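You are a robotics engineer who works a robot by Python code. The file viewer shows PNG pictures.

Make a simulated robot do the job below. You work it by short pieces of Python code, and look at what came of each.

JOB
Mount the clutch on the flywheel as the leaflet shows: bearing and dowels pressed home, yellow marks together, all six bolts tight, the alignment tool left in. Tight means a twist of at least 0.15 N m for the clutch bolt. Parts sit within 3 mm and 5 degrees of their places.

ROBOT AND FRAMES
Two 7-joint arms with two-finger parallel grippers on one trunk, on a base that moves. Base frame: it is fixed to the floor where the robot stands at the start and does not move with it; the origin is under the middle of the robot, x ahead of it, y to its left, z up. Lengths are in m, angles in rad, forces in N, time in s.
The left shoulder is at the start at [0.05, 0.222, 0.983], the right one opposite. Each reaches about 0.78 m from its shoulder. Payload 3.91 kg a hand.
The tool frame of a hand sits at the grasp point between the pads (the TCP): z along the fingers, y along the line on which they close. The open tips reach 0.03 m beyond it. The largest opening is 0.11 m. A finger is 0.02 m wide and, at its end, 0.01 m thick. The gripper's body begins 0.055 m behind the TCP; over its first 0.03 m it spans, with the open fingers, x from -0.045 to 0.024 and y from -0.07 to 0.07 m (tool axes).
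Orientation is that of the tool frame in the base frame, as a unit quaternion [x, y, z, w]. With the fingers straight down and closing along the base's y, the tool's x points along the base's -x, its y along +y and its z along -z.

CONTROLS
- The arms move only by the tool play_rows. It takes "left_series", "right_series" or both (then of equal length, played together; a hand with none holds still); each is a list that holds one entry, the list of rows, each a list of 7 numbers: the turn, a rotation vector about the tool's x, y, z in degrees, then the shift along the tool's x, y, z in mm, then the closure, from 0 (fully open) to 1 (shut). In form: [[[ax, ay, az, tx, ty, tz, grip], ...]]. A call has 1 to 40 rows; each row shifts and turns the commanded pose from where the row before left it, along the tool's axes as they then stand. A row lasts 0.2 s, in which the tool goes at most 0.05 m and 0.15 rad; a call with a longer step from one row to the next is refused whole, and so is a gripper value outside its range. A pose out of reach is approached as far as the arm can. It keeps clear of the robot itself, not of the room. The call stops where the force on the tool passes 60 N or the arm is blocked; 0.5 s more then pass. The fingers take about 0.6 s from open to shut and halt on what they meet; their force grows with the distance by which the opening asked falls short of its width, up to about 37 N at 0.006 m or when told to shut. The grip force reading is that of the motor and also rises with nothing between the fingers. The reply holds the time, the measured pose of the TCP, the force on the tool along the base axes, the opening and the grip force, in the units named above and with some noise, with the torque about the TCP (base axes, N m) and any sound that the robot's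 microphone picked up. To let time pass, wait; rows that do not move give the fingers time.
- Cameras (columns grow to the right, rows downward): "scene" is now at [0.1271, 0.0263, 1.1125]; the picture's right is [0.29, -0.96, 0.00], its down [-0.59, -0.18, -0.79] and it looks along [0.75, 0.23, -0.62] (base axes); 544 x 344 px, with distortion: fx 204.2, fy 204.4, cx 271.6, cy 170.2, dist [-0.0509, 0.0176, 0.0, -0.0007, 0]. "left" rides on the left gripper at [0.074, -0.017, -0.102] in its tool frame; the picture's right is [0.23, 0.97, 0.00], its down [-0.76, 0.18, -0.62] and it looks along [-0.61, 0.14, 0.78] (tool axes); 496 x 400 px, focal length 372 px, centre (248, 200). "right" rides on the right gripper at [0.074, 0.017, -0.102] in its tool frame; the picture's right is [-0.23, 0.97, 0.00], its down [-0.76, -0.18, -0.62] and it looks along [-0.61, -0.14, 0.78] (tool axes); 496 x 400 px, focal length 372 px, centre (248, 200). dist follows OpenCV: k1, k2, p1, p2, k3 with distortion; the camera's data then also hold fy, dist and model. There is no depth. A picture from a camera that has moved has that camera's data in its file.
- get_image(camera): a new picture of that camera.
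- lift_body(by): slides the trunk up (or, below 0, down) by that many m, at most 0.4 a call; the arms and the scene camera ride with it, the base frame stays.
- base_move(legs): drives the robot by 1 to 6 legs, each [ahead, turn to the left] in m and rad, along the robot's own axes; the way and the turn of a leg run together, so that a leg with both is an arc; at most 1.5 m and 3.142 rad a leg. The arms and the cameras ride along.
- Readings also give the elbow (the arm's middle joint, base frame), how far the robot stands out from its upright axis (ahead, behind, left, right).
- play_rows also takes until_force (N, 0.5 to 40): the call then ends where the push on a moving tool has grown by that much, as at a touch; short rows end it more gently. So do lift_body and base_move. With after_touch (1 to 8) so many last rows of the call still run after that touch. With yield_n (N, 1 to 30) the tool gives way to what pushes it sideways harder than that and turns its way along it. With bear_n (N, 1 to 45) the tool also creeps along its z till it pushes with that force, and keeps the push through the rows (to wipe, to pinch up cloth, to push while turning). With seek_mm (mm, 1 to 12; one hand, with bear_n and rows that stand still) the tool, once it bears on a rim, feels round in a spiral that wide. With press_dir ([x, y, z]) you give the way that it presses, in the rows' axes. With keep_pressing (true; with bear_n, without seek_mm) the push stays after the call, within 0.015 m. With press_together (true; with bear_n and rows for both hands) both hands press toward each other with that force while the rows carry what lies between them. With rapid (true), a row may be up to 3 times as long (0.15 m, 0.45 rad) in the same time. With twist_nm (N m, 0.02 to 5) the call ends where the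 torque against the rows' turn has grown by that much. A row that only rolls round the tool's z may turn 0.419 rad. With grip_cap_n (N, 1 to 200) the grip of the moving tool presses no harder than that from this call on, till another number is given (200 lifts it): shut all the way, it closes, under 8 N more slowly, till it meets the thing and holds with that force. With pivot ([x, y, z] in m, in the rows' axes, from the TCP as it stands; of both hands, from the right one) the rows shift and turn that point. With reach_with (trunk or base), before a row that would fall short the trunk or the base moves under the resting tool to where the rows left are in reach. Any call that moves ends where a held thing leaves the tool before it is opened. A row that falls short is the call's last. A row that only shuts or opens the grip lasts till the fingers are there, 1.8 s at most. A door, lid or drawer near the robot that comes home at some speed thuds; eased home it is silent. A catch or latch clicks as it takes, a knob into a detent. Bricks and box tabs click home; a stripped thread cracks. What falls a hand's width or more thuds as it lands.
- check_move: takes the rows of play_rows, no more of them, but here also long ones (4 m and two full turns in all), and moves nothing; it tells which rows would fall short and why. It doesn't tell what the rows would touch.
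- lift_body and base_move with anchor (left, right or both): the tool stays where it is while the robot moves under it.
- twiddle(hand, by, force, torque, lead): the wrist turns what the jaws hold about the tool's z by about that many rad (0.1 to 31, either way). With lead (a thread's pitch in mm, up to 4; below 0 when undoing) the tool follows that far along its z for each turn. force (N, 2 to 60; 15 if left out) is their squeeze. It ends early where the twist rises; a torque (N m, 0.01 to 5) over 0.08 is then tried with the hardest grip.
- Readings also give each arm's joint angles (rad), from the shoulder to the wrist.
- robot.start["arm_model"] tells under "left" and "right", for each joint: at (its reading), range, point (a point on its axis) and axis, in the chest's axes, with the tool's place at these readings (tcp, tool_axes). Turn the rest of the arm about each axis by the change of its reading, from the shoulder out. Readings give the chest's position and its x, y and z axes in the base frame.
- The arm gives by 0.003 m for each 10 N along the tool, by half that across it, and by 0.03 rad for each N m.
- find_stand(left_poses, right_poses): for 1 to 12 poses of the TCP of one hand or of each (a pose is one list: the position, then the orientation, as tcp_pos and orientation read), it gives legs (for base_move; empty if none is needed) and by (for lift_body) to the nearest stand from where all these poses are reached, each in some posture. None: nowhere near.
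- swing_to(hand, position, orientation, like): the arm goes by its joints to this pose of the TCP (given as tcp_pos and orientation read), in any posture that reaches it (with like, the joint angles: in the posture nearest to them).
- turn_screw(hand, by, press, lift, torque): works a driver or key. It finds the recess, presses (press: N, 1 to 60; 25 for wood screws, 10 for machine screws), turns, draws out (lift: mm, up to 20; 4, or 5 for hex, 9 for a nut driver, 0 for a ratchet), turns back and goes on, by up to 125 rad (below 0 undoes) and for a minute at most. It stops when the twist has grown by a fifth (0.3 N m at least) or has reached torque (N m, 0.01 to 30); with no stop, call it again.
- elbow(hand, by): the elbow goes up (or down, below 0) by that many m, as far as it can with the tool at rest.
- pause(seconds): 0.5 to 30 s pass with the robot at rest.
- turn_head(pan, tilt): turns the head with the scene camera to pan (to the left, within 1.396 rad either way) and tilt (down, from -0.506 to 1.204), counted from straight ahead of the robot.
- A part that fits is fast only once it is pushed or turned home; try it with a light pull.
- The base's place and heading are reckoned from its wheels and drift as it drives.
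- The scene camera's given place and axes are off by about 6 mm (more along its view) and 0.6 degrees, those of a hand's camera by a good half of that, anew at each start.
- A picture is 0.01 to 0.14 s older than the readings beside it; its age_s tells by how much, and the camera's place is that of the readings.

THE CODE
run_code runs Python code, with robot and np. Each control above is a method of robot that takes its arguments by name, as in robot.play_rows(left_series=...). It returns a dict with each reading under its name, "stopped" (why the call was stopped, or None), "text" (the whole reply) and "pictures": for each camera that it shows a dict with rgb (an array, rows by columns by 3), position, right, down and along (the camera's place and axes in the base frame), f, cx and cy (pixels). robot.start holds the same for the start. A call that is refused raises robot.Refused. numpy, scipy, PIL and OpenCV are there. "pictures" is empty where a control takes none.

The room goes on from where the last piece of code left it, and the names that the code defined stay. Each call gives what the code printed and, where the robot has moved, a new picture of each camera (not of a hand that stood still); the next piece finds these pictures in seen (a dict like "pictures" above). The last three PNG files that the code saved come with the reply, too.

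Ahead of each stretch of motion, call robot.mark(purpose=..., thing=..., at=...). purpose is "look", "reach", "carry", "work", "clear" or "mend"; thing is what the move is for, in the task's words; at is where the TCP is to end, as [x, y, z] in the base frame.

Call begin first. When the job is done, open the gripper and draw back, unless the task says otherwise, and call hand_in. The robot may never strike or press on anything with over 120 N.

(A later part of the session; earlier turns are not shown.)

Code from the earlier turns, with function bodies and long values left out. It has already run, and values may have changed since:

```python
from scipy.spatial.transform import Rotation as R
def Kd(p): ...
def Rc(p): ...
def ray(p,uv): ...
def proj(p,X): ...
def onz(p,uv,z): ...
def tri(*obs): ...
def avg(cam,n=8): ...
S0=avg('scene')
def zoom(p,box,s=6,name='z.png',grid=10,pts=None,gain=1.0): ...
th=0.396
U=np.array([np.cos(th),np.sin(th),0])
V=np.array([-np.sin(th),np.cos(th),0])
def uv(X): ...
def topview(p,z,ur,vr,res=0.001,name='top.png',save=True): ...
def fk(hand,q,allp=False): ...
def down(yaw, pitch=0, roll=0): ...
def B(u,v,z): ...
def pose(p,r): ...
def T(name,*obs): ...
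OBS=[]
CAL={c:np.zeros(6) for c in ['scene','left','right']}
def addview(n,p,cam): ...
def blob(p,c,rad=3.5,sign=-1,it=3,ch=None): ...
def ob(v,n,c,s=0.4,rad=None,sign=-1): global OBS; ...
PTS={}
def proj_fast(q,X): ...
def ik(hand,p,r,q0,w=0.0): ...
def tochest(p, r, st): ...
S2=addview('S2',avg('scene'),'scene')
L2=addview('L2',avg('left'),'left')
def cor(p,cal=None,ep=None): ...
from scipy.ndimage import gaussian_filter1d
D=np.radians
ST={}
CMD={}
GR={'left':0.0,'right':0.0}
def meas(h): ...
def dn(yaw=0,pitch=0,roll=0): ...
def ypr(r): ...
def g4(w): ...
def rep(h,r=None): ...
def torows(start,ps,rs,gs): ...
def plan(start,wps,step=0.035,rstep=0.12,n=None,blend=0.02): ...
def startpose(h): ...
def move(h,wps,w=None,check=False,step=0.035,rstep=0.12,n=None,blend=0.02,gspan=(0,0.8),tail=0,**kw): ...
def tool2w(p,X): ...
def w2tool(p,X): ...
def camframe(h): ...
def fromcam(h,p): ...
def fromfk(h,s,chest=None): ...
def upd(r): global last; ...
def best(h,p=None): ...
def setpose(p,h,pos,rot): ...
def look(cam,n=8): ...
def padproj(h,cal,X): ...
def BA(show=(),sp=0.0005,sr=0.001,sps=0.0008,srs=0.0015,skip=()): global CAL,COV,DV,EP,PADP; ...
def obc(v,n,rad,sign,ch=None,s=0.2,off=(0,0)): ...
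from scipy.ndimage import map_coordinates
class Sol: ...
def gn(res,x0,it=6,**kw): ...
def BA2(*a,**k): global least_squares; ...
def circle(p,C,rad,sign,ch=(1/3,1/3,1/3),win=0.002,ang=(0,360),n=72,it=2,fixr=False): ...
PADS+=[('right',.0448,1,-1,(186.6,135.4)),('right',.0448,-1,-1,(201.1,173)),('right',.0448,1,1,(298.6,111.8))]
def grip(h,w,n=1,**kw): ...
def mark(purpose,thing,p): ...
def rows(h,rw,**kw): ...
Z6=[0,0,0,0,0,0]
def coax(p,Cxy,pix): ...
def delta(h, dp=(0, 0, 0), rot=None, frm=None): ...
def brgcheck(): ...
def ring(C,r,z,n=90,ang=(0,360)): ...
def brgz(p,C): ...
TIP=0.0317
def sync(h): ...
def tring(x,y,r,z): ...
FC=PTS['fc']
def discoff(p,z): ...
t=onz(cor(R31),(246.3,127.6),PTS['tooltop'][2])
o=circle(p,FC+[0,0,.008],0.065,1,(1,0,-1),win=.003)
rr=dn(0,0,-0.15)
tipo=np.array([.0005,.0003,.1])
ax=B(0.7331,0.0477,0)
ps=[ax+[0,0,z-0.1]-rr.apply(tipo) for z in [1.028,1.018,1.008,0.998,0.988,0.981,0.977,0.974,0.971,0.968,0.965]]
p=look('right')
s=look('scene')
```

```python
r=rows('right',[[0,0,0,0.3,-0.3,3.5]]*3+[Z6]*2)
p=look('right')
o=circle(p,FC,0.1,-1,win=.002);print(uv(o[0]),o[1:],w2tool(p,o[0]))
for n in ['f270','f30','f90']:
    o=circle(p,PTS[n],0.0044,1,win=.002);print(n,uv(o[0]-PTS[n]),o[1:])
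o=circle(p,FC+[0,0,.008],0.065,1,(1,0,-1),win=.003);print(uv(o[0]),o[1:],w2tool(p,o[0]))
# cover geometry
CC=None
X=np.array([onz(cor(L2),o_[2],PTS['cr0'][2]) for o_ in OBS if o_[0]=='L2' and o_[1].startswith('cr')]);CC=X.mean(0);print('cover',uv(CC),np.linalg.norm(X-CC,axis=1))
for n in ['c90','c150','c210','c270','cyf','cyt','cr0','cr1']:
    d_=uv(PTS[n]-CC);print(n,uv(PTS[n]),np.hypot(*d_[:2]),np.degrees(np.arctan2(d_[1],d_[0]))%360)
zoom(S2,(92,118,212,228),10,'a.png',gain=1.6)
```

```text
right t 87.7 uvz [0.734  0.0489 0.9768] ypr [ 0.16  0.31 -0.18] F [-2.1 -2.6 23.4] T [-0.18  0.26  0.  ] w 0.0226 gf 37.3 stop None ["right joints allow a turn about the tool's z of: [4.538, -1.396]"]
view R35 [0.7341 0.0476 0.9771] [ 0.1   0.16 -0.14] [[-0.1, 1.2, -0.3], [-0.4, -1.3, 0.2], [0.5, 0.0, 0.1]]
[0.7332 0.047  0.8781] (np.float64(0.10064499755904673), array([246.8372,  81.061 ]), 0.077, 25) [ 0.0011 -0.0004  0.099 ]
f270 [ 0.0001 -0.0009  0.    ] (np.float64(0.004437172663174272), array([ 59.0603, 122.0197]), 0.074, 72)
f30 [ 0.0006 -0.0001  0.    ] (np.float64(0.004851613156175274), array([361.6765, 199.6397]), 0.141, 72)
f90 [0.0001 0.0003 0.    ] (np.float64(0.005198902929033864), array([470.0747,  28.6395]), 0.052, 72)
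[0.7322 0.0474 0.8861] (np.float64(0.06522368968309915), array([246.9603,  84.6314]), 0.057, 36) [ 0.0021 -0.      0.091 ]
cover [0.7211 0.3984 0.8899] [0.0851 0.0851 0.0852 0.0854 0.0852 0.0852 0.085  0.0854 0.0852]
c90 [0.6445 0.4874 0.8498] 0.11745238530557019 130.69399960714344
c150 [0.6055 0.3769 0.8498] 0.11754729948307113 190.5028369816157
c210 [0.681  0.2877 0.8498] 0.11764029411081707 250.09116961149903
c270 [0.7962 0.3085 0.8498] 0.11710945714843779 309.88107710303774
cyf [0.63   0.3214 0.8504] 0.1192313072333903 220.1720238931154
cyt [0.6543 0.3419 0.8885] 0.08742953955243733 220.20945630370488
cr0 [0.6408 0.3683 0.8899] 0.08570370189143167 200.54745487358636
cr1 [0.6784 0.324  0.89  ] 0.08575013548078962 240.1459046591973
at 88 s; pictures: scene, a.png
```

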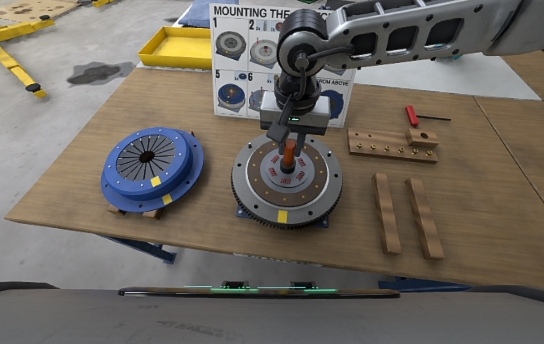

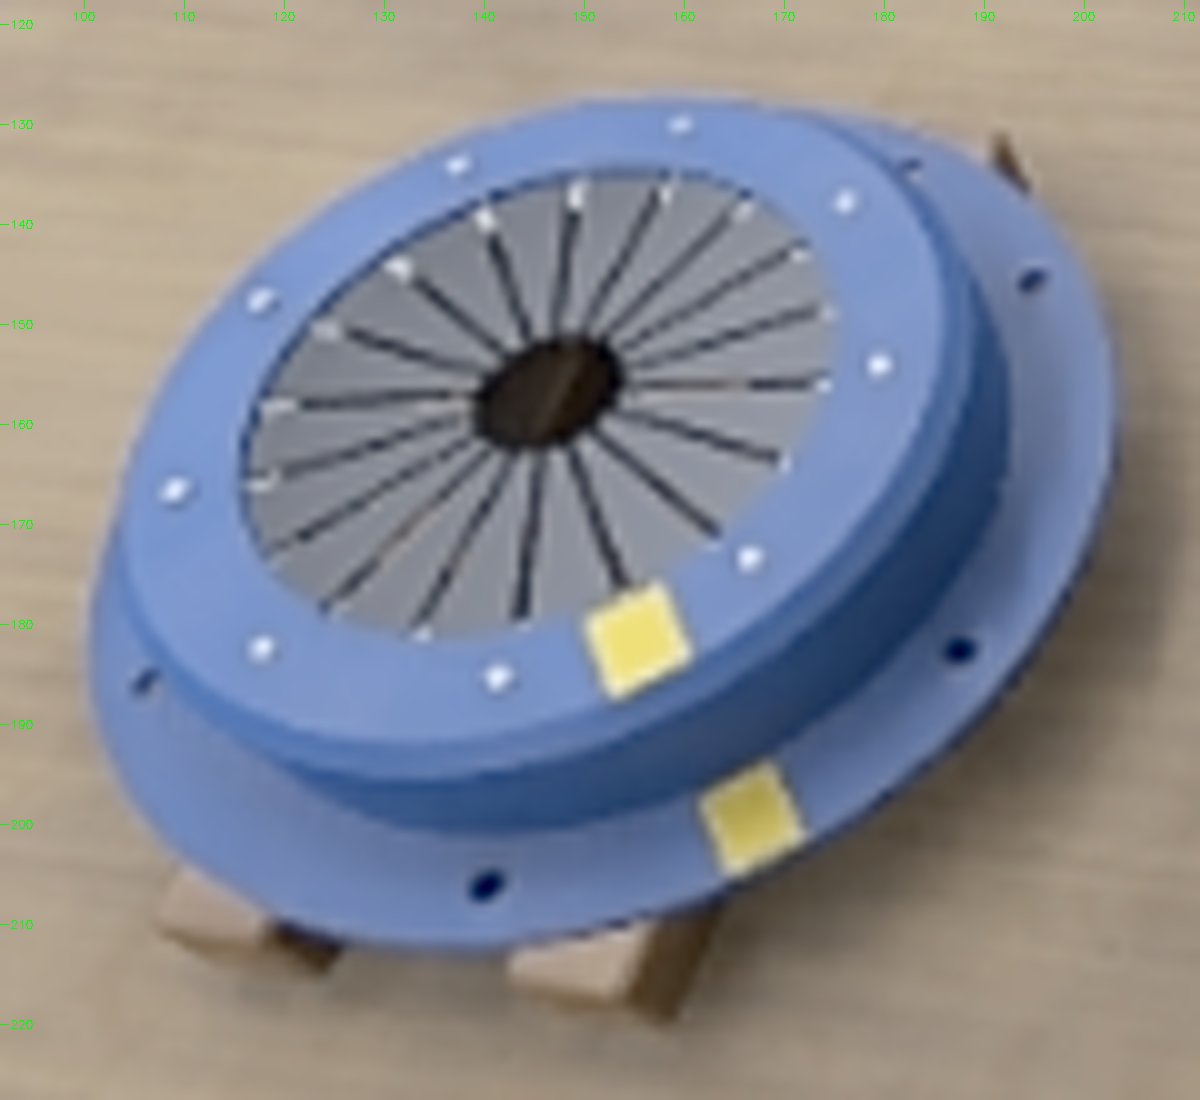

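```python
CS=np.mean([onz(cor(S2),blob(S2,c,2.2,1),0.8899) for c in [(141.3,185.3),(166.4,173.4),(179.5,154),(176,137.6),(159.5,130),(137.3,134),(117.5,147.7),(109,166.5),(117.7,182.3)]],0);print(uv(CS))
for n,z,r_,sg,ch,ang in [('top edge',.888,.098,-1,(1,1,0),(170,270)),('chamfer low',.884,.103,-1,(1,1,0),(170,270)),('wall foot',.850,.103,1,(1,1,0),(170,290)),('flange',.850,.133,1,(1,0,-1),(290,340)),('lip',.888,.071,1,(-1,0,1),(130,310)),('hole',.884,.018,1,(.3,.3,.3),(0,360))]:
    q=cor(S2);g=S2['rgb'].astype(float)@np.array(ch,float);pix=[]
    for a in np.radians(np.linspace(*ang,16))+th:
        rr_=r_+np.linspace(-.004,.004,41);px=proj_fast(q,np.r_[CS[:2],z]+rr_[:,None]*np.array([np.cos(a),np.sin(a),0]))
        v=sg*gaussian_filter1d(map_coordinates(g,[px[:,1],px[:,0]],order=3),2,order=1);j=v.argmax()
        if 1<j<39: pix.append(px[j])
    o=coax(S2,CS,pix);print(n,o[0],np.abs(o[1]).max(),len(pix),np.hypot(*(onz(q,np.array(pix),z)-CS)[:,:2].T).mean())
for n,z,r_,sg,ch in [('flange',.850,.133,1,(1,0,-1)),('lip',.888,.071,1,(-1,0,1)),('hole',.884,.018,1,(.3,.3,.3)),('top',.888,.098,-1,(1,1,0))]:
    o=circle(L2,np.r_[CC[:2],z],r_,sg,ch,win=.005);print(n,uv(o[0]),o[1:])
print('finger profile (y beyond pad, z) at x=+0.01')
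for c in [(383.1,94.8),(392,93.3),(403,90.6),(412,95),(420,104),(431,121),(452.5,122.5),(480,154),(495,166)]:
    t_,M=camframe('right');cal=CAL['right'];pos=t_+M.T@cal[:3];M2=R.from_rotvec(cal[3:]).as_matrix().T@M
    d_=np.array([(c[0]-248)/371.5,(c[1]-200)/371.5,1])@M2
    print(c,[np.round(((pos+d_*(x-pos[0])/d_[0])-[0,.055,0])[1:]*1000,1) for x in [0.01,0.008]])
print(uv(np.array(ST['chest position'])),ST['robot x, y, heading'])
```

```text
[0.7205 0.3985 0.8899]
top edge [0.8872 0.0982] 0.83 16 0.09869999998550127
chamfer low [0.8809 0.1038] 0.81 16 0.1056874999821902
wall foot [0.8483 0.1037] 1.12 16 0.10461249998526577
flange [0.8494 0.1315] 0.49 16 0.1313750000001755
lip [0.8878 0.0716] 3.98 15 0.07170666661439412
hole [0.8836 0.0189] 1.19 16 0.018887499978590565
flange [0.7207 0.3978 0.85  ] (np.float64(0.13145804423321852), array([323.5477,  58.2152]), 0.114, 53)
lip [0.7208 0.3981 0.888 ] (np.float64(0.07188599743905985), array([327.3784,  66.1258]), 0.117, 71)
hole [0.7211 0.3982 0.884 ] (np.float64(0.018445987089470407), array([326.9225,  65.5041]), 0.149, 72)
top [0.7207 0.3979 0.888 ] (np.float64(0.09812885588578242), array([327.2729,  66.0676]), 0.141, 64)
finger profile (y beyond pad, z) at x=+0.01
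(383.1, 94.8) [array([ 0.4, 29.7]), array([ 1.5, 33.8])]
(392, 93.3) [array([ 3.6, 29.5]), array([ 4.8, 33.5])]
(403, 90.6) [array([ 7.7, 29.8]), array([ 9.1, 33.9])]
(412, 95) [array([ 9.4, 24.8]), array([10.7, 28.8])]
(420, 104) [array([ 9.5, 17. ]), array([10.9, 20.7])]
(431, 121) [array([8.6, 4.4]), array([10. ,  7.7])]
(452.5, 122.5) [array([13.9,  1. ]), array([15.4,  4.2])]
(480, 154) [array([ 13.5, -17.6]), array([ 15., -15.])]
(495, 166) [array([ 14.4, -23.9]), array([ 15.9, -21.4])]
[0.3555 0.0432 1.1825] [0.3134, 0.1758, 0.517]
at 88 s; pictures: none, as the robot has not moved
```

```python
def chest(): return np.array(ST['chest position']),R.from_matrix(np.array(ST['chest axes']).T)
def ikw(h,p,r,q0,ch=None):
    c,Rch=ch or chest();return ik(h,Rch.inv().apply(p-c),Rch.inv()*r,np.array(q0,float))
def elbowpos(h,q):
    c,Rch=chest();return uv(c+Rch.apply(fk(h,q,True)[2][3]))
CC=np.r_[B(0.7207,0.3982,0)[:2],0.850]
def hpose(C,ang,side,tilt=0,rad=0.112,hz=0.005):
    # ang: direction from the centre to the hand; side +1: camera outside
    yaw=ang-180 if side>0 else ang
    r_=dn(yaw,tilt*side);tip=C+B(np.cos(D(ang))*(rad-0.01),np.sin(D(ang))*(rad-0.01),hz)
    return tip-r_.apply([-0.01*side,0,TIP]),r_
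CF=FC+[0,0,0.003]
for h,a0,side,q7 in [('right',280,1,-2.9),('right',280,-1,0),('left',100,1,2.3),('left',100,-1,-1)]:
  for tilt in [0,10]:
    q=np.r_[1.6,0.4,-1.85,1.6,-1.5,1.3,q7]
    for C,a in [(CC,a0),(CC+[0,0,.145],a0),(CF+[0,0,.115],a0-40),(CF,a0-40)]:
        q,e=ikw(h,*hpose(C,a,side,tilt),q);print(h,side,tilt,np.round(q,2),round(e,3),elbowpos(h,q))
```

```text
right 1 0 [ 1.61 -0.38 -2.02  1.2  -1.57  1.08 -2.98] 0.59 [ 0.6846 -0.0113  1.1851]
right 1 0 [ 1.72 -0.29 -1.62  1.27 -1.57  1.45 -2.98] 0.645 [ 0.6939 -0.033   1.2232]
right 1 0 [ 1.8   0.78 -1.65  2.3  -1.39  1.53 -2.56] 0.0 [ 0.6749 -0.3379  1.2322]
right 1 0 [ 1.55  0.75 -1.85  2.27 -1.77  1.36 -2.52] 0.0 [ 0.6846 -0.3305  1.173 ]
right 1 10 [ 1.64 -0.3  -2.06  1.3  -1.57  0.88 -2.98] 0.494 [ 0.697  -0.0331  1.1925]
right 1 10 [ 1.72 -0.19 -1.64  1.38 -1.57  1.28 -2.98] 0.557 [ 0.7064 -0.0603  1.2246]
right 1 10 [ 1.81  0.92 -1.67  2.42 -1.5   1.38 -2.57] 0.0 [ 0.6493 -0.371   1.2282]
right 1 10 [ 1.53  0.89 -1.88  2.38 -1.94  1.21 -2.51] 0.0 [ 0.6602 -0.3635  1.1692]
right -1 0 [ 1.28 -0.38 -1.57  0.9  -1.85  1.44 -0.33] 0.138 [ 0.6724 -0.0107  1.1065]
right -1 0 [ 1.68 -0.38 -1.57  0.94 -1.47  1.56 -0.3 ] 0.106 [ 0.6818 -0.0095  1.2116]
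right -1 0 [ 1.76  0.78 -1.61  2.3  -1.41  1.55  0.59] 0.0 [ 0.6763 -0.338   1.2242]
right -1 0 [ 1.51  0.76 -1.81  2.27 -1.79  1.38  0.62] 0.0 [ 0.6831 -0.3321  1.1653]
right -1 10 [ 1.41 -0.32 -1.79  0.97 -1.54  1.18 -0.33] 0.0 [ 0.6886 -0.0253  1.1352]
right -1 10 [ 1.68 -0.29 -1.59  1.05 -1.41  1.41 -0.29] 0.0 [ 0.6959 -0.0339  1.2126]
right -1 10 [ 1.75  0.93 -1.6   2.42 -1.51  1.42  0.58] 0.0 [ 0.6512 -0.3712  1.2169]
right -1 10 [ 1.47  0.9  -1.82  2.38 -1.95  1.25  0.62] 0.0 [ 0.6574 -0.3658  1.1586]
left 1 0 [ 1.59  1.31 -1.94  1.7  -1.62  1.22  2.02] 0.0 [0.4359 0.5624 1.1769]
left 1 0 [ 1.85  1.37 -1.77  1.76 -1.5   1.64  2.01] 0.0 [0.4189 0.5647 1.2012]
left 1 0 [ 1.75  0.37 -1.67  1.63 -1.41  1.53  2.16] 0.0 [0.6443 0.3944 1.2306]
left 1 0 [ 1.55  0.35 -1.8   1.6  -1.59  1.34  2.18] 0.0 [0.6507 0.3894 1.1736]
left 1 10 [ 1.54  1.35 -1.9   1.61 -1.41  1.16  1.82] 0.0 [0.4251 0.5642 1.1734]
left 1 10 [ 1.8   1.41 -1.73  1.67 -1.36  1.59  1.89] 0.0 [0.4074 0.5664 1.1952]
left 1 10 [ 1.71  0.44 -1.65  1.58 -1.29  1.47  2.05] 0.0 [0.6376 0.411  1.2202]
left 1 10 [ 1.52  0.42 -1.76  1.55 -1.45  1.28  2.02] 0.0 [0.6423 0.406  1.1646]
left -1 0 [ 1.59  1.31 -1.94  1.7  -1.62  1.22 -1.12] 0.0 [0.4359 0.5624 1.1768]
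left -1 0 [ 1.85  1.37 -1.77  1.76 -1.5   1.64 -1.13] 0.0 [0.4188 0.5647 1.2011]
left -1 0 [ 1.75  0.38 -1.67  1.63 -1.41  1.53 -0.98] 0.0 [0.6443 0.3945 1.2305]
left -1 0 [ 1.55  0.35 -1.79  1.6  -1.59  1.34 -0.97] 0.0 [0.6506 0.3895 1.1735]
left -1 10 [ 1.54  1.35 -1.9   1.61 -1.41  1.16 -1.32] 0.0 [0.4251 0.5642 1.1736]
left -1 10 [ 1.81  1.41 -1.73  1.67 -1.36  1.59 -1.25] 0.0 [0.4074 0.5664 1.1953]
left -1 10 [ 1.71  0.44 -1.65  1.58 -1.29  1.47 -1.09] 0.0 [0.6376 0.4109 1.2205]
left -1 10 [ 1.52  0.42 -1.77  1.55 -1.45  1.28 -1.12] 0.0 [0.6424 0.406  1.165 ]
at 88 s; pictures: none, as the robot has not moved
```

```python
c0,Rc0=chest()
for turn in [0.45,0.55]:
  for a0 in [95,100]:
    ch=(c0,R.from_euler('z',turn)*Rc0)
    for h,a,q7 in [('right',a0+180,-2.9),('left',a0,2.3)]:
        q=np.r_[1.6,0.4,-1.85,1.6,-1.5,1.3,q7]
        for C in [CC,CC+[0,0,.06],c0*[1,1,0]+(CC-c0)*[.74,.74,0]+[0,0,0.995]]:
            q,e=ikw(h,*hpose(C,a,1,0,0.11),q,ch);print(turn,a0,h,np.round(q,2),round(e,3))
print(robot.find_stand(left_poses=[pose(*hpose(CC,95,1,0,0.11))],right_poses=[pose(*hpose(CC,275,1,0,0.11))])['text'])
print(robot.find_stand(right_poses=[pose(B(1.06,-0.1,1.0),dn(-90)),pose(B(0.85,0.35,1.0),dn(-90)),pose(B(1.0,-0.35,1.0),dn(-90))])['text'])
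zoom(L2,(60,70,140,150),12,'a.png',gain=1.5);zoom(L2,(350,135,430,215),12,'b.png',gain=1.5)
print(padproj('left',CAL['left'],[[.00986,-.0556,.0301],[-.00986,-.0556,.0301],[.00986,.0556,.0301],[-.00986,.0556,.0301]]))
```

```text
0.45 95 right [ 1.53  0.17 -1.87  1.43 -1.57  1.26 -2.96] 0.0
0.45 95 right [ 1.63  0.19 -1.81  1.48 -1.49  1.35 -2.96] 0.0
0.45 95 right [ 1.84  0.36 -1.69  2.06 -1.35  1.43 -2.56] 0.0
0.45 95 left [ 1.51  0.5  -1.86  1.15 -1.49  1.26  1.73] 0.0
0.45 95 left [ 1.62  0.53 -1.83  1.22 -1.45  1.37  1.75] 0.0
0.45 95 left [ 1.84  0.77 -1.78  1.89 -1.39  1.5   2.17] 0.0
0.45 100 right [ 1.57  0.17 -1.93  1.45 -1.57  1.21 -2.98] 0.123
0.45 100 right [ 1.59  0.21 -1.75  1.5  -1.57  1.39 -2.98] 0.121
0.45 100 right [ 1.77  0.39 -1.63  2.04 -1.4   1.5  -2.67] 0.0
0.45 100 left [ 1.52  0.53 -1.87  1.21 -1.49  1.26  1.85] 0.0
0.45 100 left [ 1.63  0.56 -1.84  1.27 -1.45  1.36  1.86] 0.0
0.45 100 left [ 1.85  0.8  -1.78  1.93 -1.39  1.5   2.27] 0.0
0.55 95 right [ 1.55  0.31 -1.89  1.54 -1.59  1.24 -2.88] 0.0
0.55 95 right [ 1.65  0.34 -1.83  1.6  -1.5   1.34 -2.88] 0.0
0.55 95 right [ 1.86  0.48 -1.71  2.15 -1.35  1.43 -2.49] 0.0
0.55 95 left [ 1.49  0.32 -1.83  0.99 -1.47  1.29  1.65] 0.0
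0.55 95 left [ 1.6   0.35 -1.8   1.05 -1.44  1.39  1.67] 0.0
0.55 95 left [ 1.82  0.62 -1.76  1.78 -1.38  1.49  2.12] 0.0
0.55 100 right [ 1.56  0.31 -1.91  1.53 -1.57  1.22 -2.98] 0.027
0.55 100 right [ 1.58  0.35 -1.73  1.58 -1.57  1.41 -2.98] 0.023
0.55 100 right [ 1.76  0.5  -1.62  2.13 -1.4   1.52 -2.6 ] 0.0
0.55 100 left [ 1.5   0.36 -1.84  1.06 -1.48  1.28  1.77] 0.0
0.55 100 left [ 1.61  0.39 -1.81  1.12 -1.44  1.38  1.79] 0.0
0.55 100 left [ 1.83  0.65 -1.76  1.82 -1.38  1.49  2.22] 0.0
legs: [[0.0, -1.571], [-0.15, 0.0], [0.0, 1.571]]
by: 0.0
legs: [[0.0, 0.785], [-0.1061, 0.0], [0.0, 0.262]]
by: 0.0
[[110.4041  89.3133]
 [110.4775 134.8017]
 [384.1646 147.4611]
 [364.3864 184.4384]]
at 88 s; pictures: scene, a.png, b.png
```

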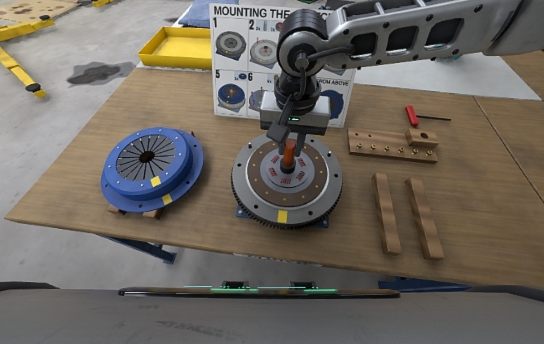

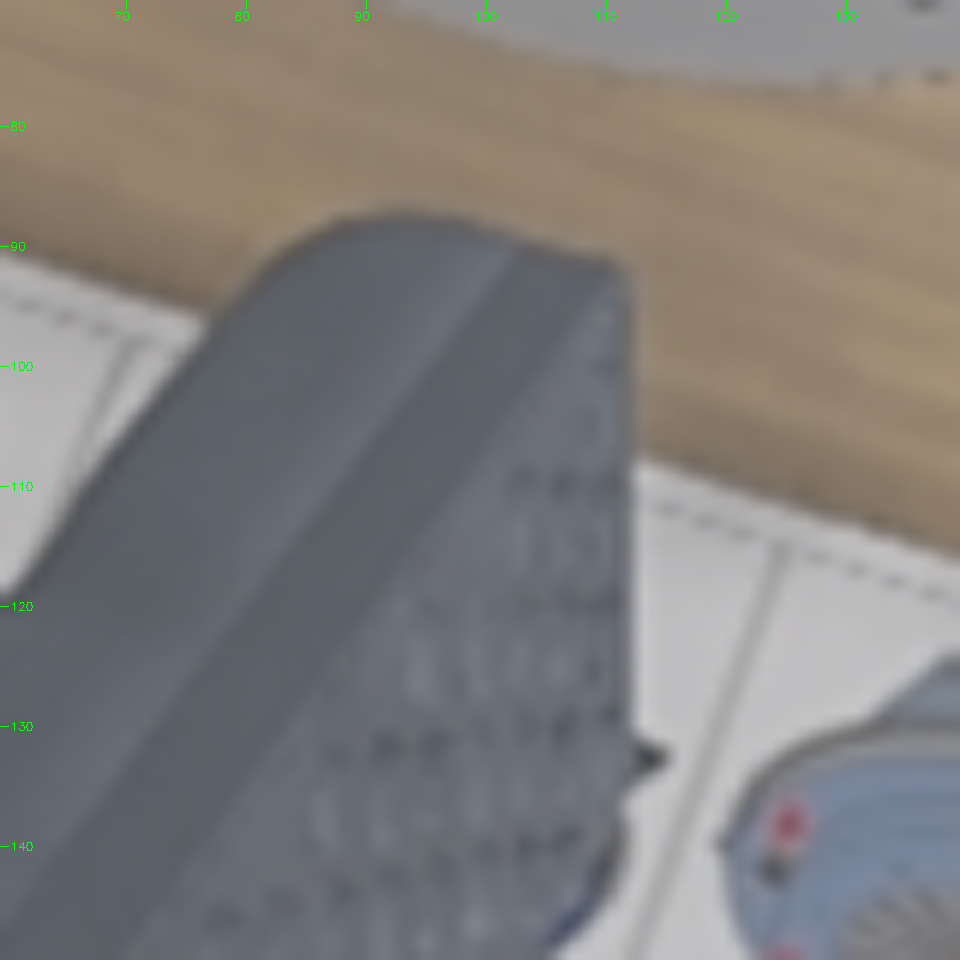

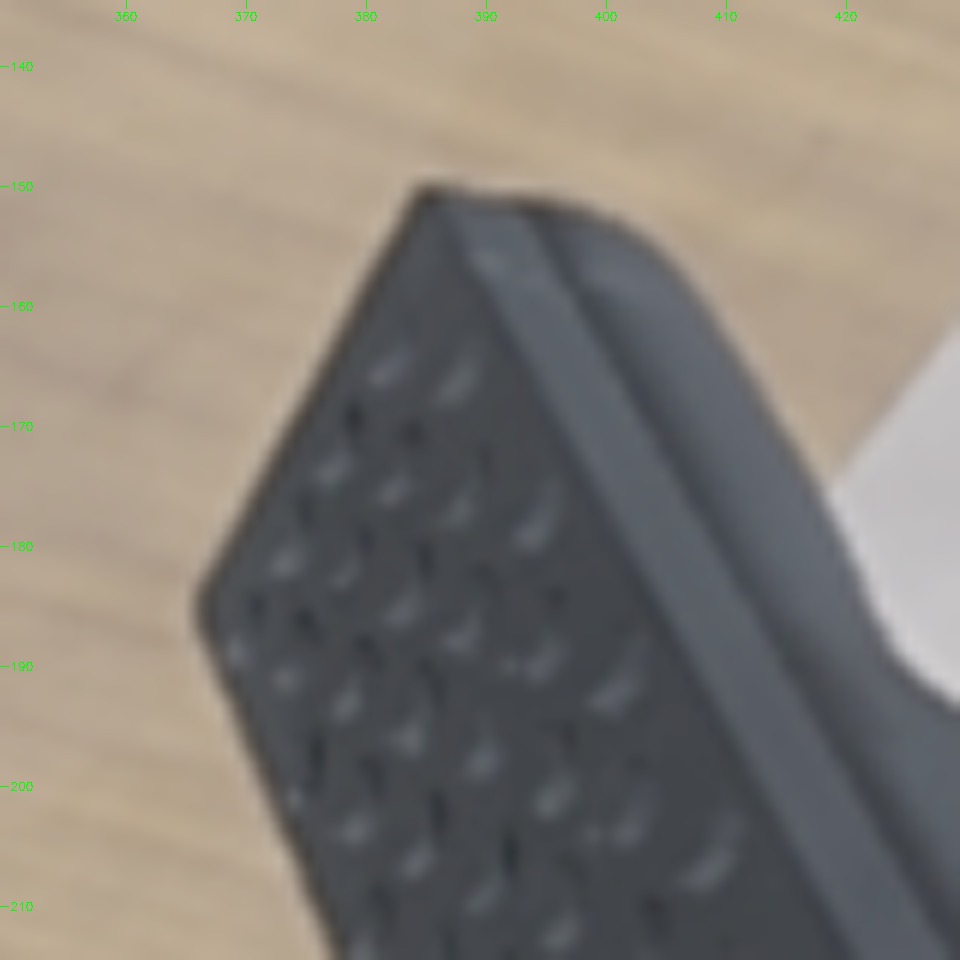

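```python
PADS+=[('left',.1101,1,-1,(112.3,91.4)),('left',.1101,1,1,(384.4,149.4)),('left',.1101,-1,1,(365.3,185.2))]
BA2(['fc'])
def move2(wl,wr,w=(None,None),check=False,step=0.035,rstep=0.135,blend=0.02,gspan=(0,0.8),tail=0,n=None,**kw):
    W={'left':wl,'right':wr};S={h:startpose(h) for h in W}
    n=n or max(len(plan(S[h],W[h],step,rstep,None,blend)[0]) for h in W)
    ser={};end={};G={}
    for h,w_ in zip(W,w):
        ps,rs=plan(S[h],W[h],step,rstep,n,blend);g1=GR[h] if w_ is None else g4(w_);G[h]=g1
        gs=GR[h]+(g1-GR[h])*np.clip((np.arange(1,n+1)/n-gspan[0])/(gspan[1]-gspan[0]),0,1)
        ser[h+'_series']=[torows(S[h],ps,rs,gs)+[[0,0,0,0,0,0,g1]]*tail];end[h]=(ps[-1],rs[-1])
    if check: print(n,robot.check_move(**ser)['text']);return
    r=robot.play_rows(**ser,**kw);upd(r)
    for h in W:
        GR[h]=G[h];CMD[h]=None if (r['stopped'] or any(k in kw for k in ['bear_n','yield_n','until_force','twist_nm'])) else end[h]
        rep(h);p,q=meas(h);print('   err mm',np.round(uv(p-end[h][0])*1000,1),'deg',np.round(np.degrees((q*end[h][1].inv()).magnitude()),2),'q',ST[h+'_joint angles'])
    return r
a,b=sync('right');mark('clear','alignment tool',a+[0,0,0.08])
rows('right',[[0,0,0,0,0,-10],Z6+[g4(0.05)]])
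a,b=sync('right');sync('left')
mark('reach','clutch cover',hpose(CC,94,1,0,0.11)[0])
wl=[(B(0.68,0.24,1.29),dn(90)),(B(0.74,0.25,1.19),dn(170))]
wr=[(a+[0,0,0.065],dn(3)),(a+B(0.03,-0.02,0.085),dn(50))]
move2(wl,wr,w=(0.06,0.06),check=True)
```

```text
scene [ 5.1 -0.6 -8.5 -4.9  2.9 -8.8] +- [0.8 1.  0.8 1.6 1.4 1.2]
left [-1.3 -0.4 -3.5 -7.1 -0.2  0.1] +- [0.3 0.3 0.5 1.4 1.4 1. ]
right [ 1.7  0.5 -4.8  2.7 -4.  -5.9] +- [0.2 0.3 0.5 1.1 1.  0.8]
fc [0.7328 0.0475 0.8779] [0.3 0.2 0.7]
pads [-0.2148  0.0677  0.5578] 1.38 {'S0': (0.24, 0.6, 'b4'), 'S1': (0.13, 0.5, 'b1')}
right t 88.5 uvz [0.7341 0.0481 0.9746] ypr [ 0.16  0.31 -0.18] F [-0.2 -0.   0.3] T [ 0.02 -0.01 -0.03] w 0.0496 gf 0.0 stop None ["right joints allow a turn about the tool's z of: [4.887, -1.396]"]
23 every row is in reach
at 89 s; pictures: scene, right
```

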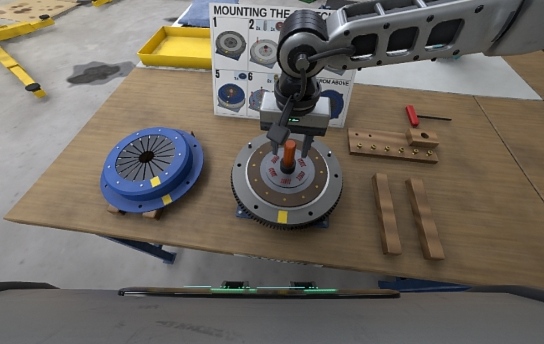

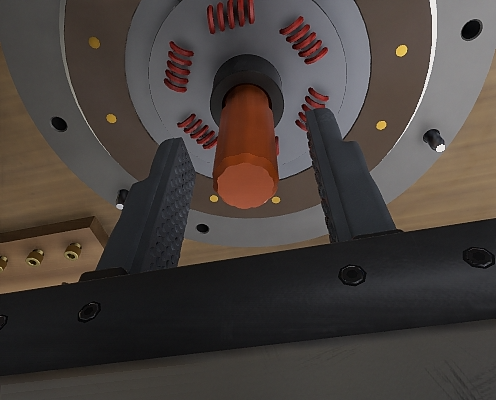

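```python
move2(wl,wr,w=(0.06,0.06))
p=look('left');zoom(p,(0,0,496,300),2.6,'a.png',grid=20,pts=proj(cor(p),np.array(list(PTS.values())+[B(u,0.043,0.8) for u in [0.355,0.45,0.5,0.535]])),gain=1.4)
```

```text
left t 93.6 uvz [0.7401 0.2507 1.1896] ypr [169.83  -0.02  -0.23] F [-1.   0.5  0.5] T [-0.03 -0.02  0.  ] w 0.061 gf 0.2 stop None ["left joints allow a turn about the tool's z of: [3.84, -2.618]", "right joints allow a turn about the tool's z of: [6.109, -0.349]"]
   err mm [ 0.1  0.7 -0.4] deg 0.29 q [2.508, 0.579, -2.154, 1.723, -0.834, 1.513, 0.585]
right t 93.6 uvz [0.7652 0.0263 1.0597] ypr [50.32  0.12 -0.23] F [-0.4  0.8 -0.8] T [ 0.01  0.01 -0.02] w 0.0586 gf 0.0 stop None ["left joints allow a turn about the tool's z of: [3.84, -2.618]", "right joints allow a turn about the tool's z of: [6.109, -0.349]"]
   err mm [ 1.2 -1.4 -0.5] deg 0.41 q [1.824, 0.482, -1.646, 1.822, -1.346, 1.557, -2.564]
view L3 [0.7399 0.2508 1.1894] [169.84  -0.05  -0.25] [[0.2, -0.0, 0.2], [0.7, 0.1, -0.2], [-0.9, -0.1, 0.1]]
at 94 s; pictures: scene, right, left, a.png
```

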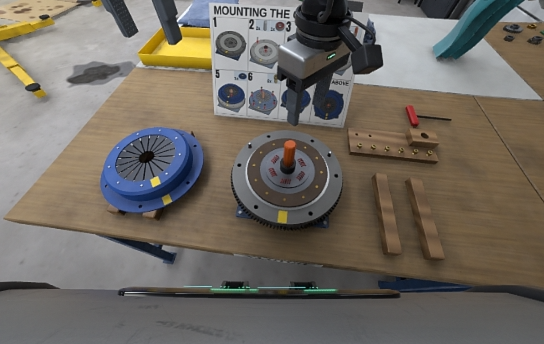

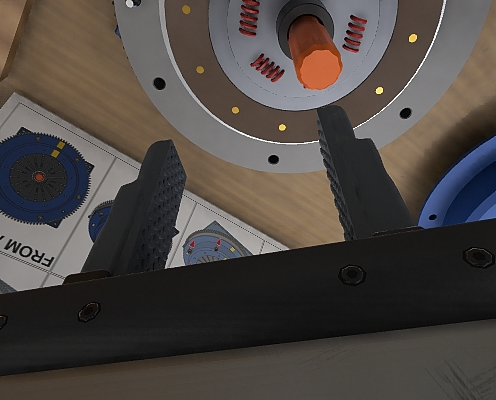

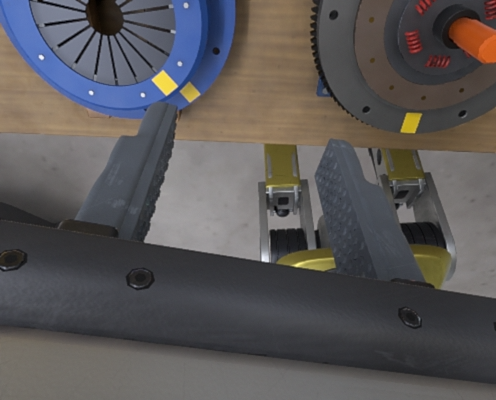

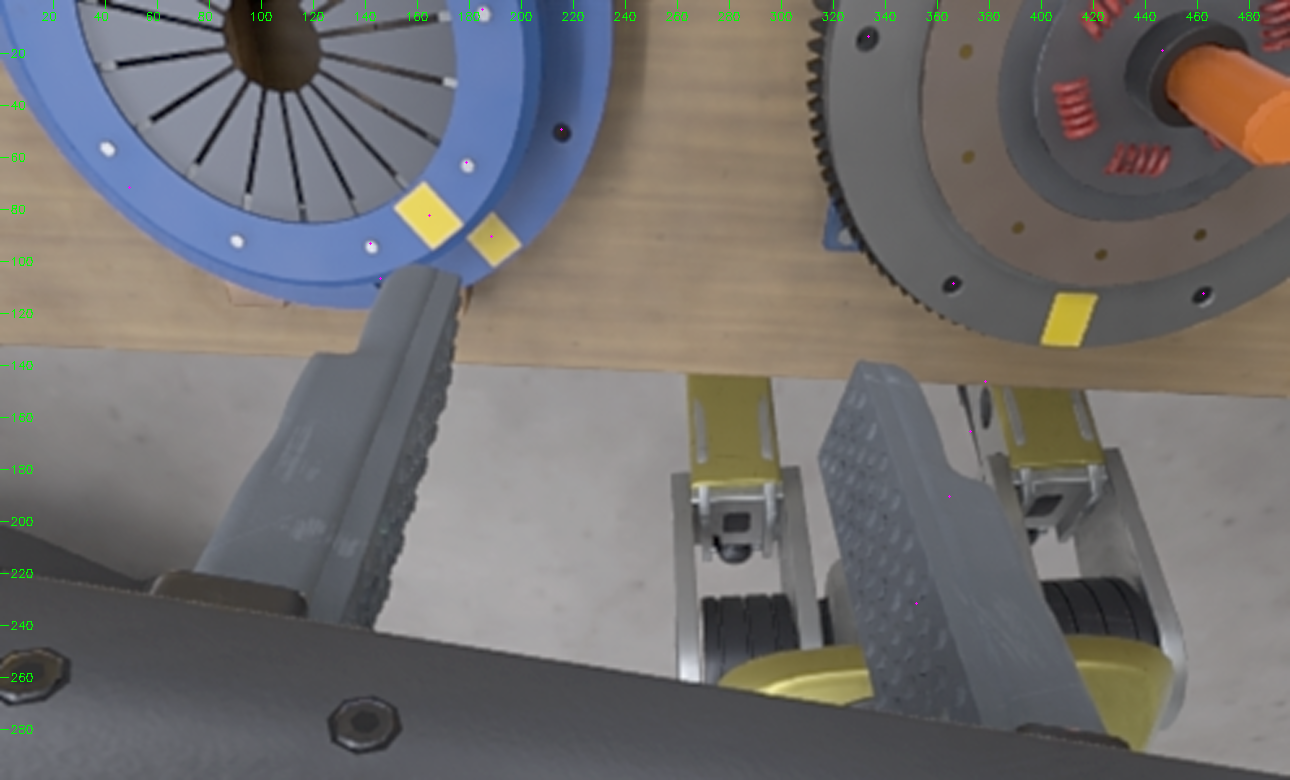

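```python
for z in [0.6,0.7,0.75,0.8,0.85]:
    print(z,uv(onz(cor(L3),[(260,252),(455,250),(287,229),(420,223),(451,255),(277,264)],z))[:,:2].round(3).tolist())
print(uv(onz(cor(L3),[(10,132.5),(250,142.5),(490,152)],0.818)))
print(tri((cor(L3),(283,186)),(cor(S2),(236,283)))[0]@np.array([U,V,[0,0,1]]).T)
print([obc('L3',n,6,-1) for n in ['f90','f150','f210','c210']],[obc('L3',n,4.5,1) for n in ['cr0','cr1','cr2']])
ob('L3','cr8',(90.5,92.3),.2,4.5,1);ob('L3','cr7',(40.8,56.8),.2,4.5,1)
p=look('right');print([obc(p['name'],n,8,-1,s=.3) for n in ['f30','f330','f90']],obc(p['name'],'c270',6,-1,s=.3))
BA2(['fc','c'])
```

```text
0.6 [[0.078, 0.188], [0.114, -0.335], [0.167, 0.125], [0.206, -0.208], [0.095, -0.332], [0.032, 0.137]]
0.7 [[0.184, 0.198], [0.216, -0.25], [0.261, 0.144], [0.294, -0.141], [0.199, -0.247], [0.145, 0.154]]
0.75 [[0.238, 0.202], [0.267, -0.207], [0.308, 0.153], [0.338, -0.107], [0.251, -0.205], [0.202, 0.163]]
0.8 [[0.291, 0.207], [0.317, -0.165], [0.355, 0.162], [0.382, -0.074], [0.303, -0.163], [0.258, 0.171]]
0.85 [[0.344, 0.212], [0.368, -0.122], [0.402, 0.172], [0.427, -0.041], [0.355, -0.12], [0.315, 0.18]]
[[ 0.5397  0.5864  0.818 ]
 [ 0.5417  0.2402  0.818 ]
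 [ 0.5445 -0.1171  0.818 ]]
[0.4724 0.1546 0.8093]
[[-0.5, 1.1], [-0.5, 0.6], [-0.6, 0.4], [-0.0, 1.0]] [[0.4, 1.3], [0.3, 1.5], [0.2, 2.0]]
view R36 [0.7648 0.027  1.0595] [50.26  0.05 -0.11] [[0.3, -0.7, 0.2], [0.4, 1.0, -0.1], [-0.8, -0.3, -0.0]]
[[0.0, -0.1], [0.3, 0.0], [0.1, -0.0]] [0.7, 0.1]
scene [ 5.3 -0.7 -8.8 -5.2  2.5 -8.9] +- [0.8 1.  0.8 1.5 1.3 1.2]
left [-1.3 -0.3 -3.8 -6.5 -0.   0. ] +- [0.2 0.3 0.5 1.2 1.1 0.9]
right [ 1.7  0.5 -5.1  3.  -4.  -6.3] +- [0.2 0.3 0.5 1.1 1.  0.7]
c150 [0.6051 0.3768 0.8504] [0.5 0.7 0.8]
c210 [0.6807 0.2877 0.8504] [0.4 0.4 0.8]
c270 [0.7956 0.3085 0.8504] [0.4 0.6 0.8]
c90 [0.6439 0.4872 0.8504] [0.5 0.7 0.8]
cr0 [0.6402 0.3679 0.8908] [0.4 0.4 0.7]
cr1 [0.6778 0.3236 0.8908] [0.4 0.4 0.7]
cr2 [0.7352 0.3138 0.8908] [0.4 0.4 0.7]
cr3 [0.7856 0.3433 0.8908] [0.5 0.5 0.7]
cr4 [0.8051 0.3983 0.8908] [0.5 0.6 0.7]
cr7 [0.6769 0.471  0.8908] [0.5 0.6 0.7]
cr8 [0.6398 0.4263 0.8908] [0.5 0.5 0.7]
cyf [0.6296 0.3213 0.851 ] [0.9 1.4 1.6]
cyt [0.6539 0.3418 0.8891] [0.9 1.4 1.4]
fc [0.7325 0.0475 0.8781] [0.3 0.2 0.6]
pads [-0.1927  0.0754  0.6273] 1.31 {'S0': (0.24, 0.6, 'b4'), 'S1': (0.13, 0.5, 'b1')}
at 94 s; pictures: none, as the robot has not moved
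```

```python
c0,Rc0=chest();q=cor(L3)
def sym(a,b):
    da,db=[Rc0.inv().apply(ray(q,x)) for x in (a,b)];o=Rc0.inv().apply(q['position']-c0*[1,1,0]);m=np.array([1,-1,1])
    t=np.linalg.lstsq(np.c_[da,-db*m],o*m-o,rcond=None)[0];return o+t[0]*da,o+t[1]*db
for n,a,b in [('thigh cover top outer',(266,186),(423.5,178)),('side plate front outer',(258,182),(429,172.5)),('hip roller',(270,229),(435,222.5)),('hip outer',(260,252),(455,250))]:
    A,Bb=sym(a,b);print(n,A,Bb,[round(0.187-(Bb[0]*np.cos(hd)-Bb[1]*np.sin(hd)),3) for hd in [0.124,0.5,0.624]])
print('bench thickness/apron')
q=cor(S0)
for c in [(300,160.5),(300,169.5),(300,175)]:
    d=ray(q,c);print([uv(q['position']+d*(u-q['position']@U)/(d@U)) for u in [0.543,0.575]])
zoom(L3,(240,130,470,290),5,'a.png',gain=1.2);zoom(S0,(240,150,360,200),8,'b.png',gain=1.8)
```

```text
thigh cover top outer [0.0455 0.1518 0.7084] [ 0.0441 -0.1517  0.7094] [np.float64(0.124), np.float64(0.076), np.float64(0.063)]
side plate front outer [0.046  0.1672 0.6942] [ 0.0456 -0.1672  0.6945] [np.float64(0.121), np.float64(0.067), np.float64(0.052)]
hip roller [0.0108 0.1488 0.7946] [ 0.0083 -0.1487  0.7969] [np.float64(0.16), np.float64(0.108), np.float64(0.093)]
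hip outer [-0.0031  0.1689  0.8379] [-0.0117 -0.1684  0.847 ] [np.float64(0.178), np.float64(0.117), np.float64(0.098)]
bench thickness/apron
[array([ 0.543 , -0.1472,  0.8148]), array([ 0.575 , -0.1561,  0.7914])]
[array([ 0.543 , -0.15  ,  0.7853]), array([ 0.575 , -0.1591,  0.7597])]
[array([ 0.543 , -0.1519,  0.7662]), array([ 0.575 , -0.1611,  0.7392])]
at 94 s; pictures: a.png, b.png
```

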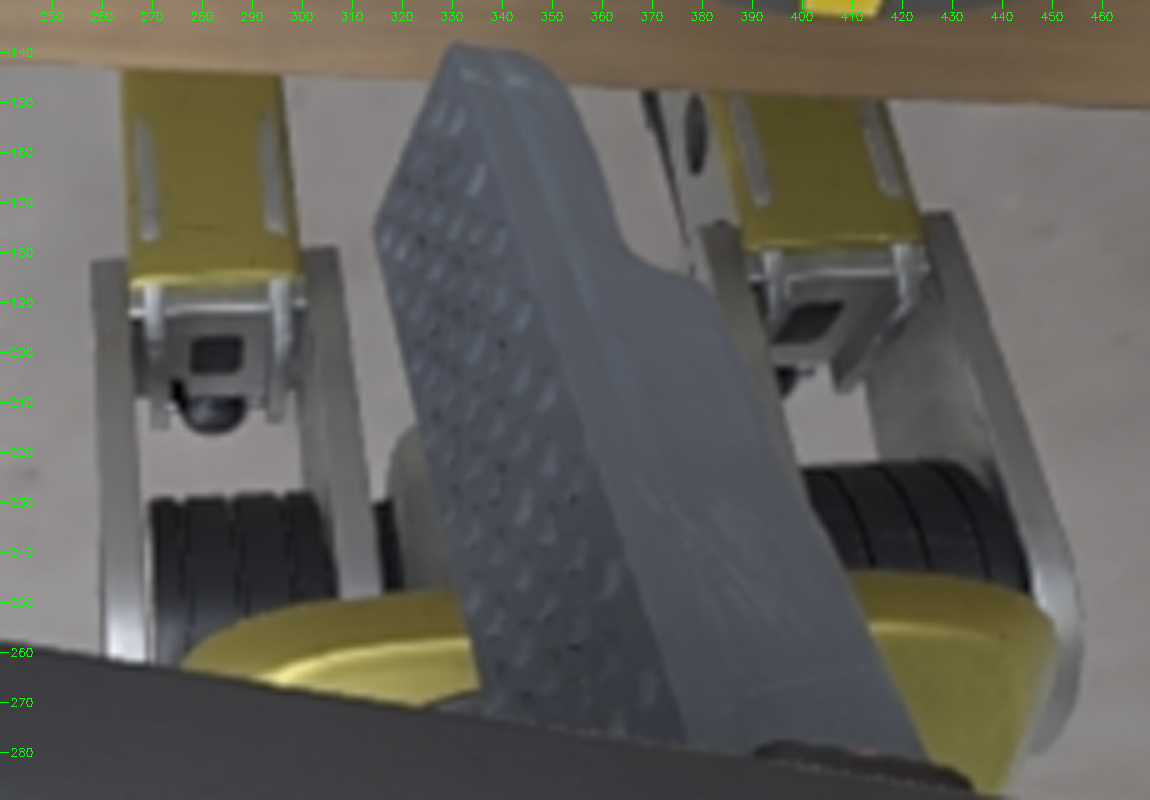

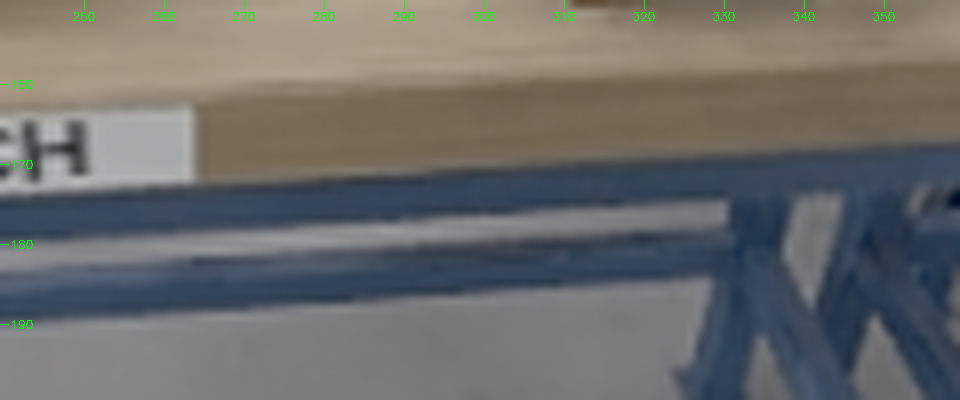

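```python
PTS0={k:v.copy() for k,v in PTS.items()}
CC0=np.mean([PTS['cr%d'%i]-0.0853*B(np.cos(D(200.25+40*i)),np.sin(D(200.25+40*i)),0) for i in [0,1,2,3,4,7,8]],0)
print(uv(CC0),[round(float(np.degrees(np.arctan2(*uv(PTS['cr%d'%i]-CC0)[1::-1]))-40*i)%360,2) for i in [0,1,2,3,4,7,8]])
for i in [5,6]: PTS0['cr%d'%i]=CC0+0.0853*B(np.cos(D(200.25+40*i)),np.sin(D(200.25+40*i)),0)
PTS0['cc']=np.r_[CC0[:2],0.8504]
r=robot.base_move(legs=[[0,0.5]]);upd(r);CMD.clear();print(r['robot x, y, heading'],uv(np.array(r['chest position'])),r['stopped'],r['clock'])
s=look('scene');pl=look('left');pr=look('right')
A=np.array(list(PTS0.values()))
zoom(s,(130,60,480,300),3.5,'a.png',grid=20,pts=proj(cor(s),A));zoom(pl,(0,0,496,300),2.6,'b.png',grid=20,pts=proj(cor(pl),A));zoom(pr,(0,0,496,300),2.6,'c.png',grid=20,pts=proj(cor(pr),A))
```

```text
[0.72   0.3976 0.8908] [200.43, 200.28, 200.26, 200.34, 200.47, 200.45, 200.36]
[0.3138, 0.1797, 0.847] [0.3562 0.0437 1.1819] stopped in leg 1: the robot was blocked (the scanner: something stands in the base's way); the commanded pose is now the measured one 99.2
view S8
view L4 [0.6529 0.3638 1.1899] [-171.29   -0.02   -0.18] [[-0.7, 0.0, 0.4], [1.1, 0.6, -0.5], [-0.5, -0.6, 0.0]]
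view R37 [0.7479 0.1593 1.06  ] [68.96  0.11 -0.04] [[0.5, -0.3, 0.3], [0.2, -0.2, 0.2], [-0.6, 0.5, -0.6]]
at 99 s; pictures: scene, right, left, a.png, b.png, c.png
```

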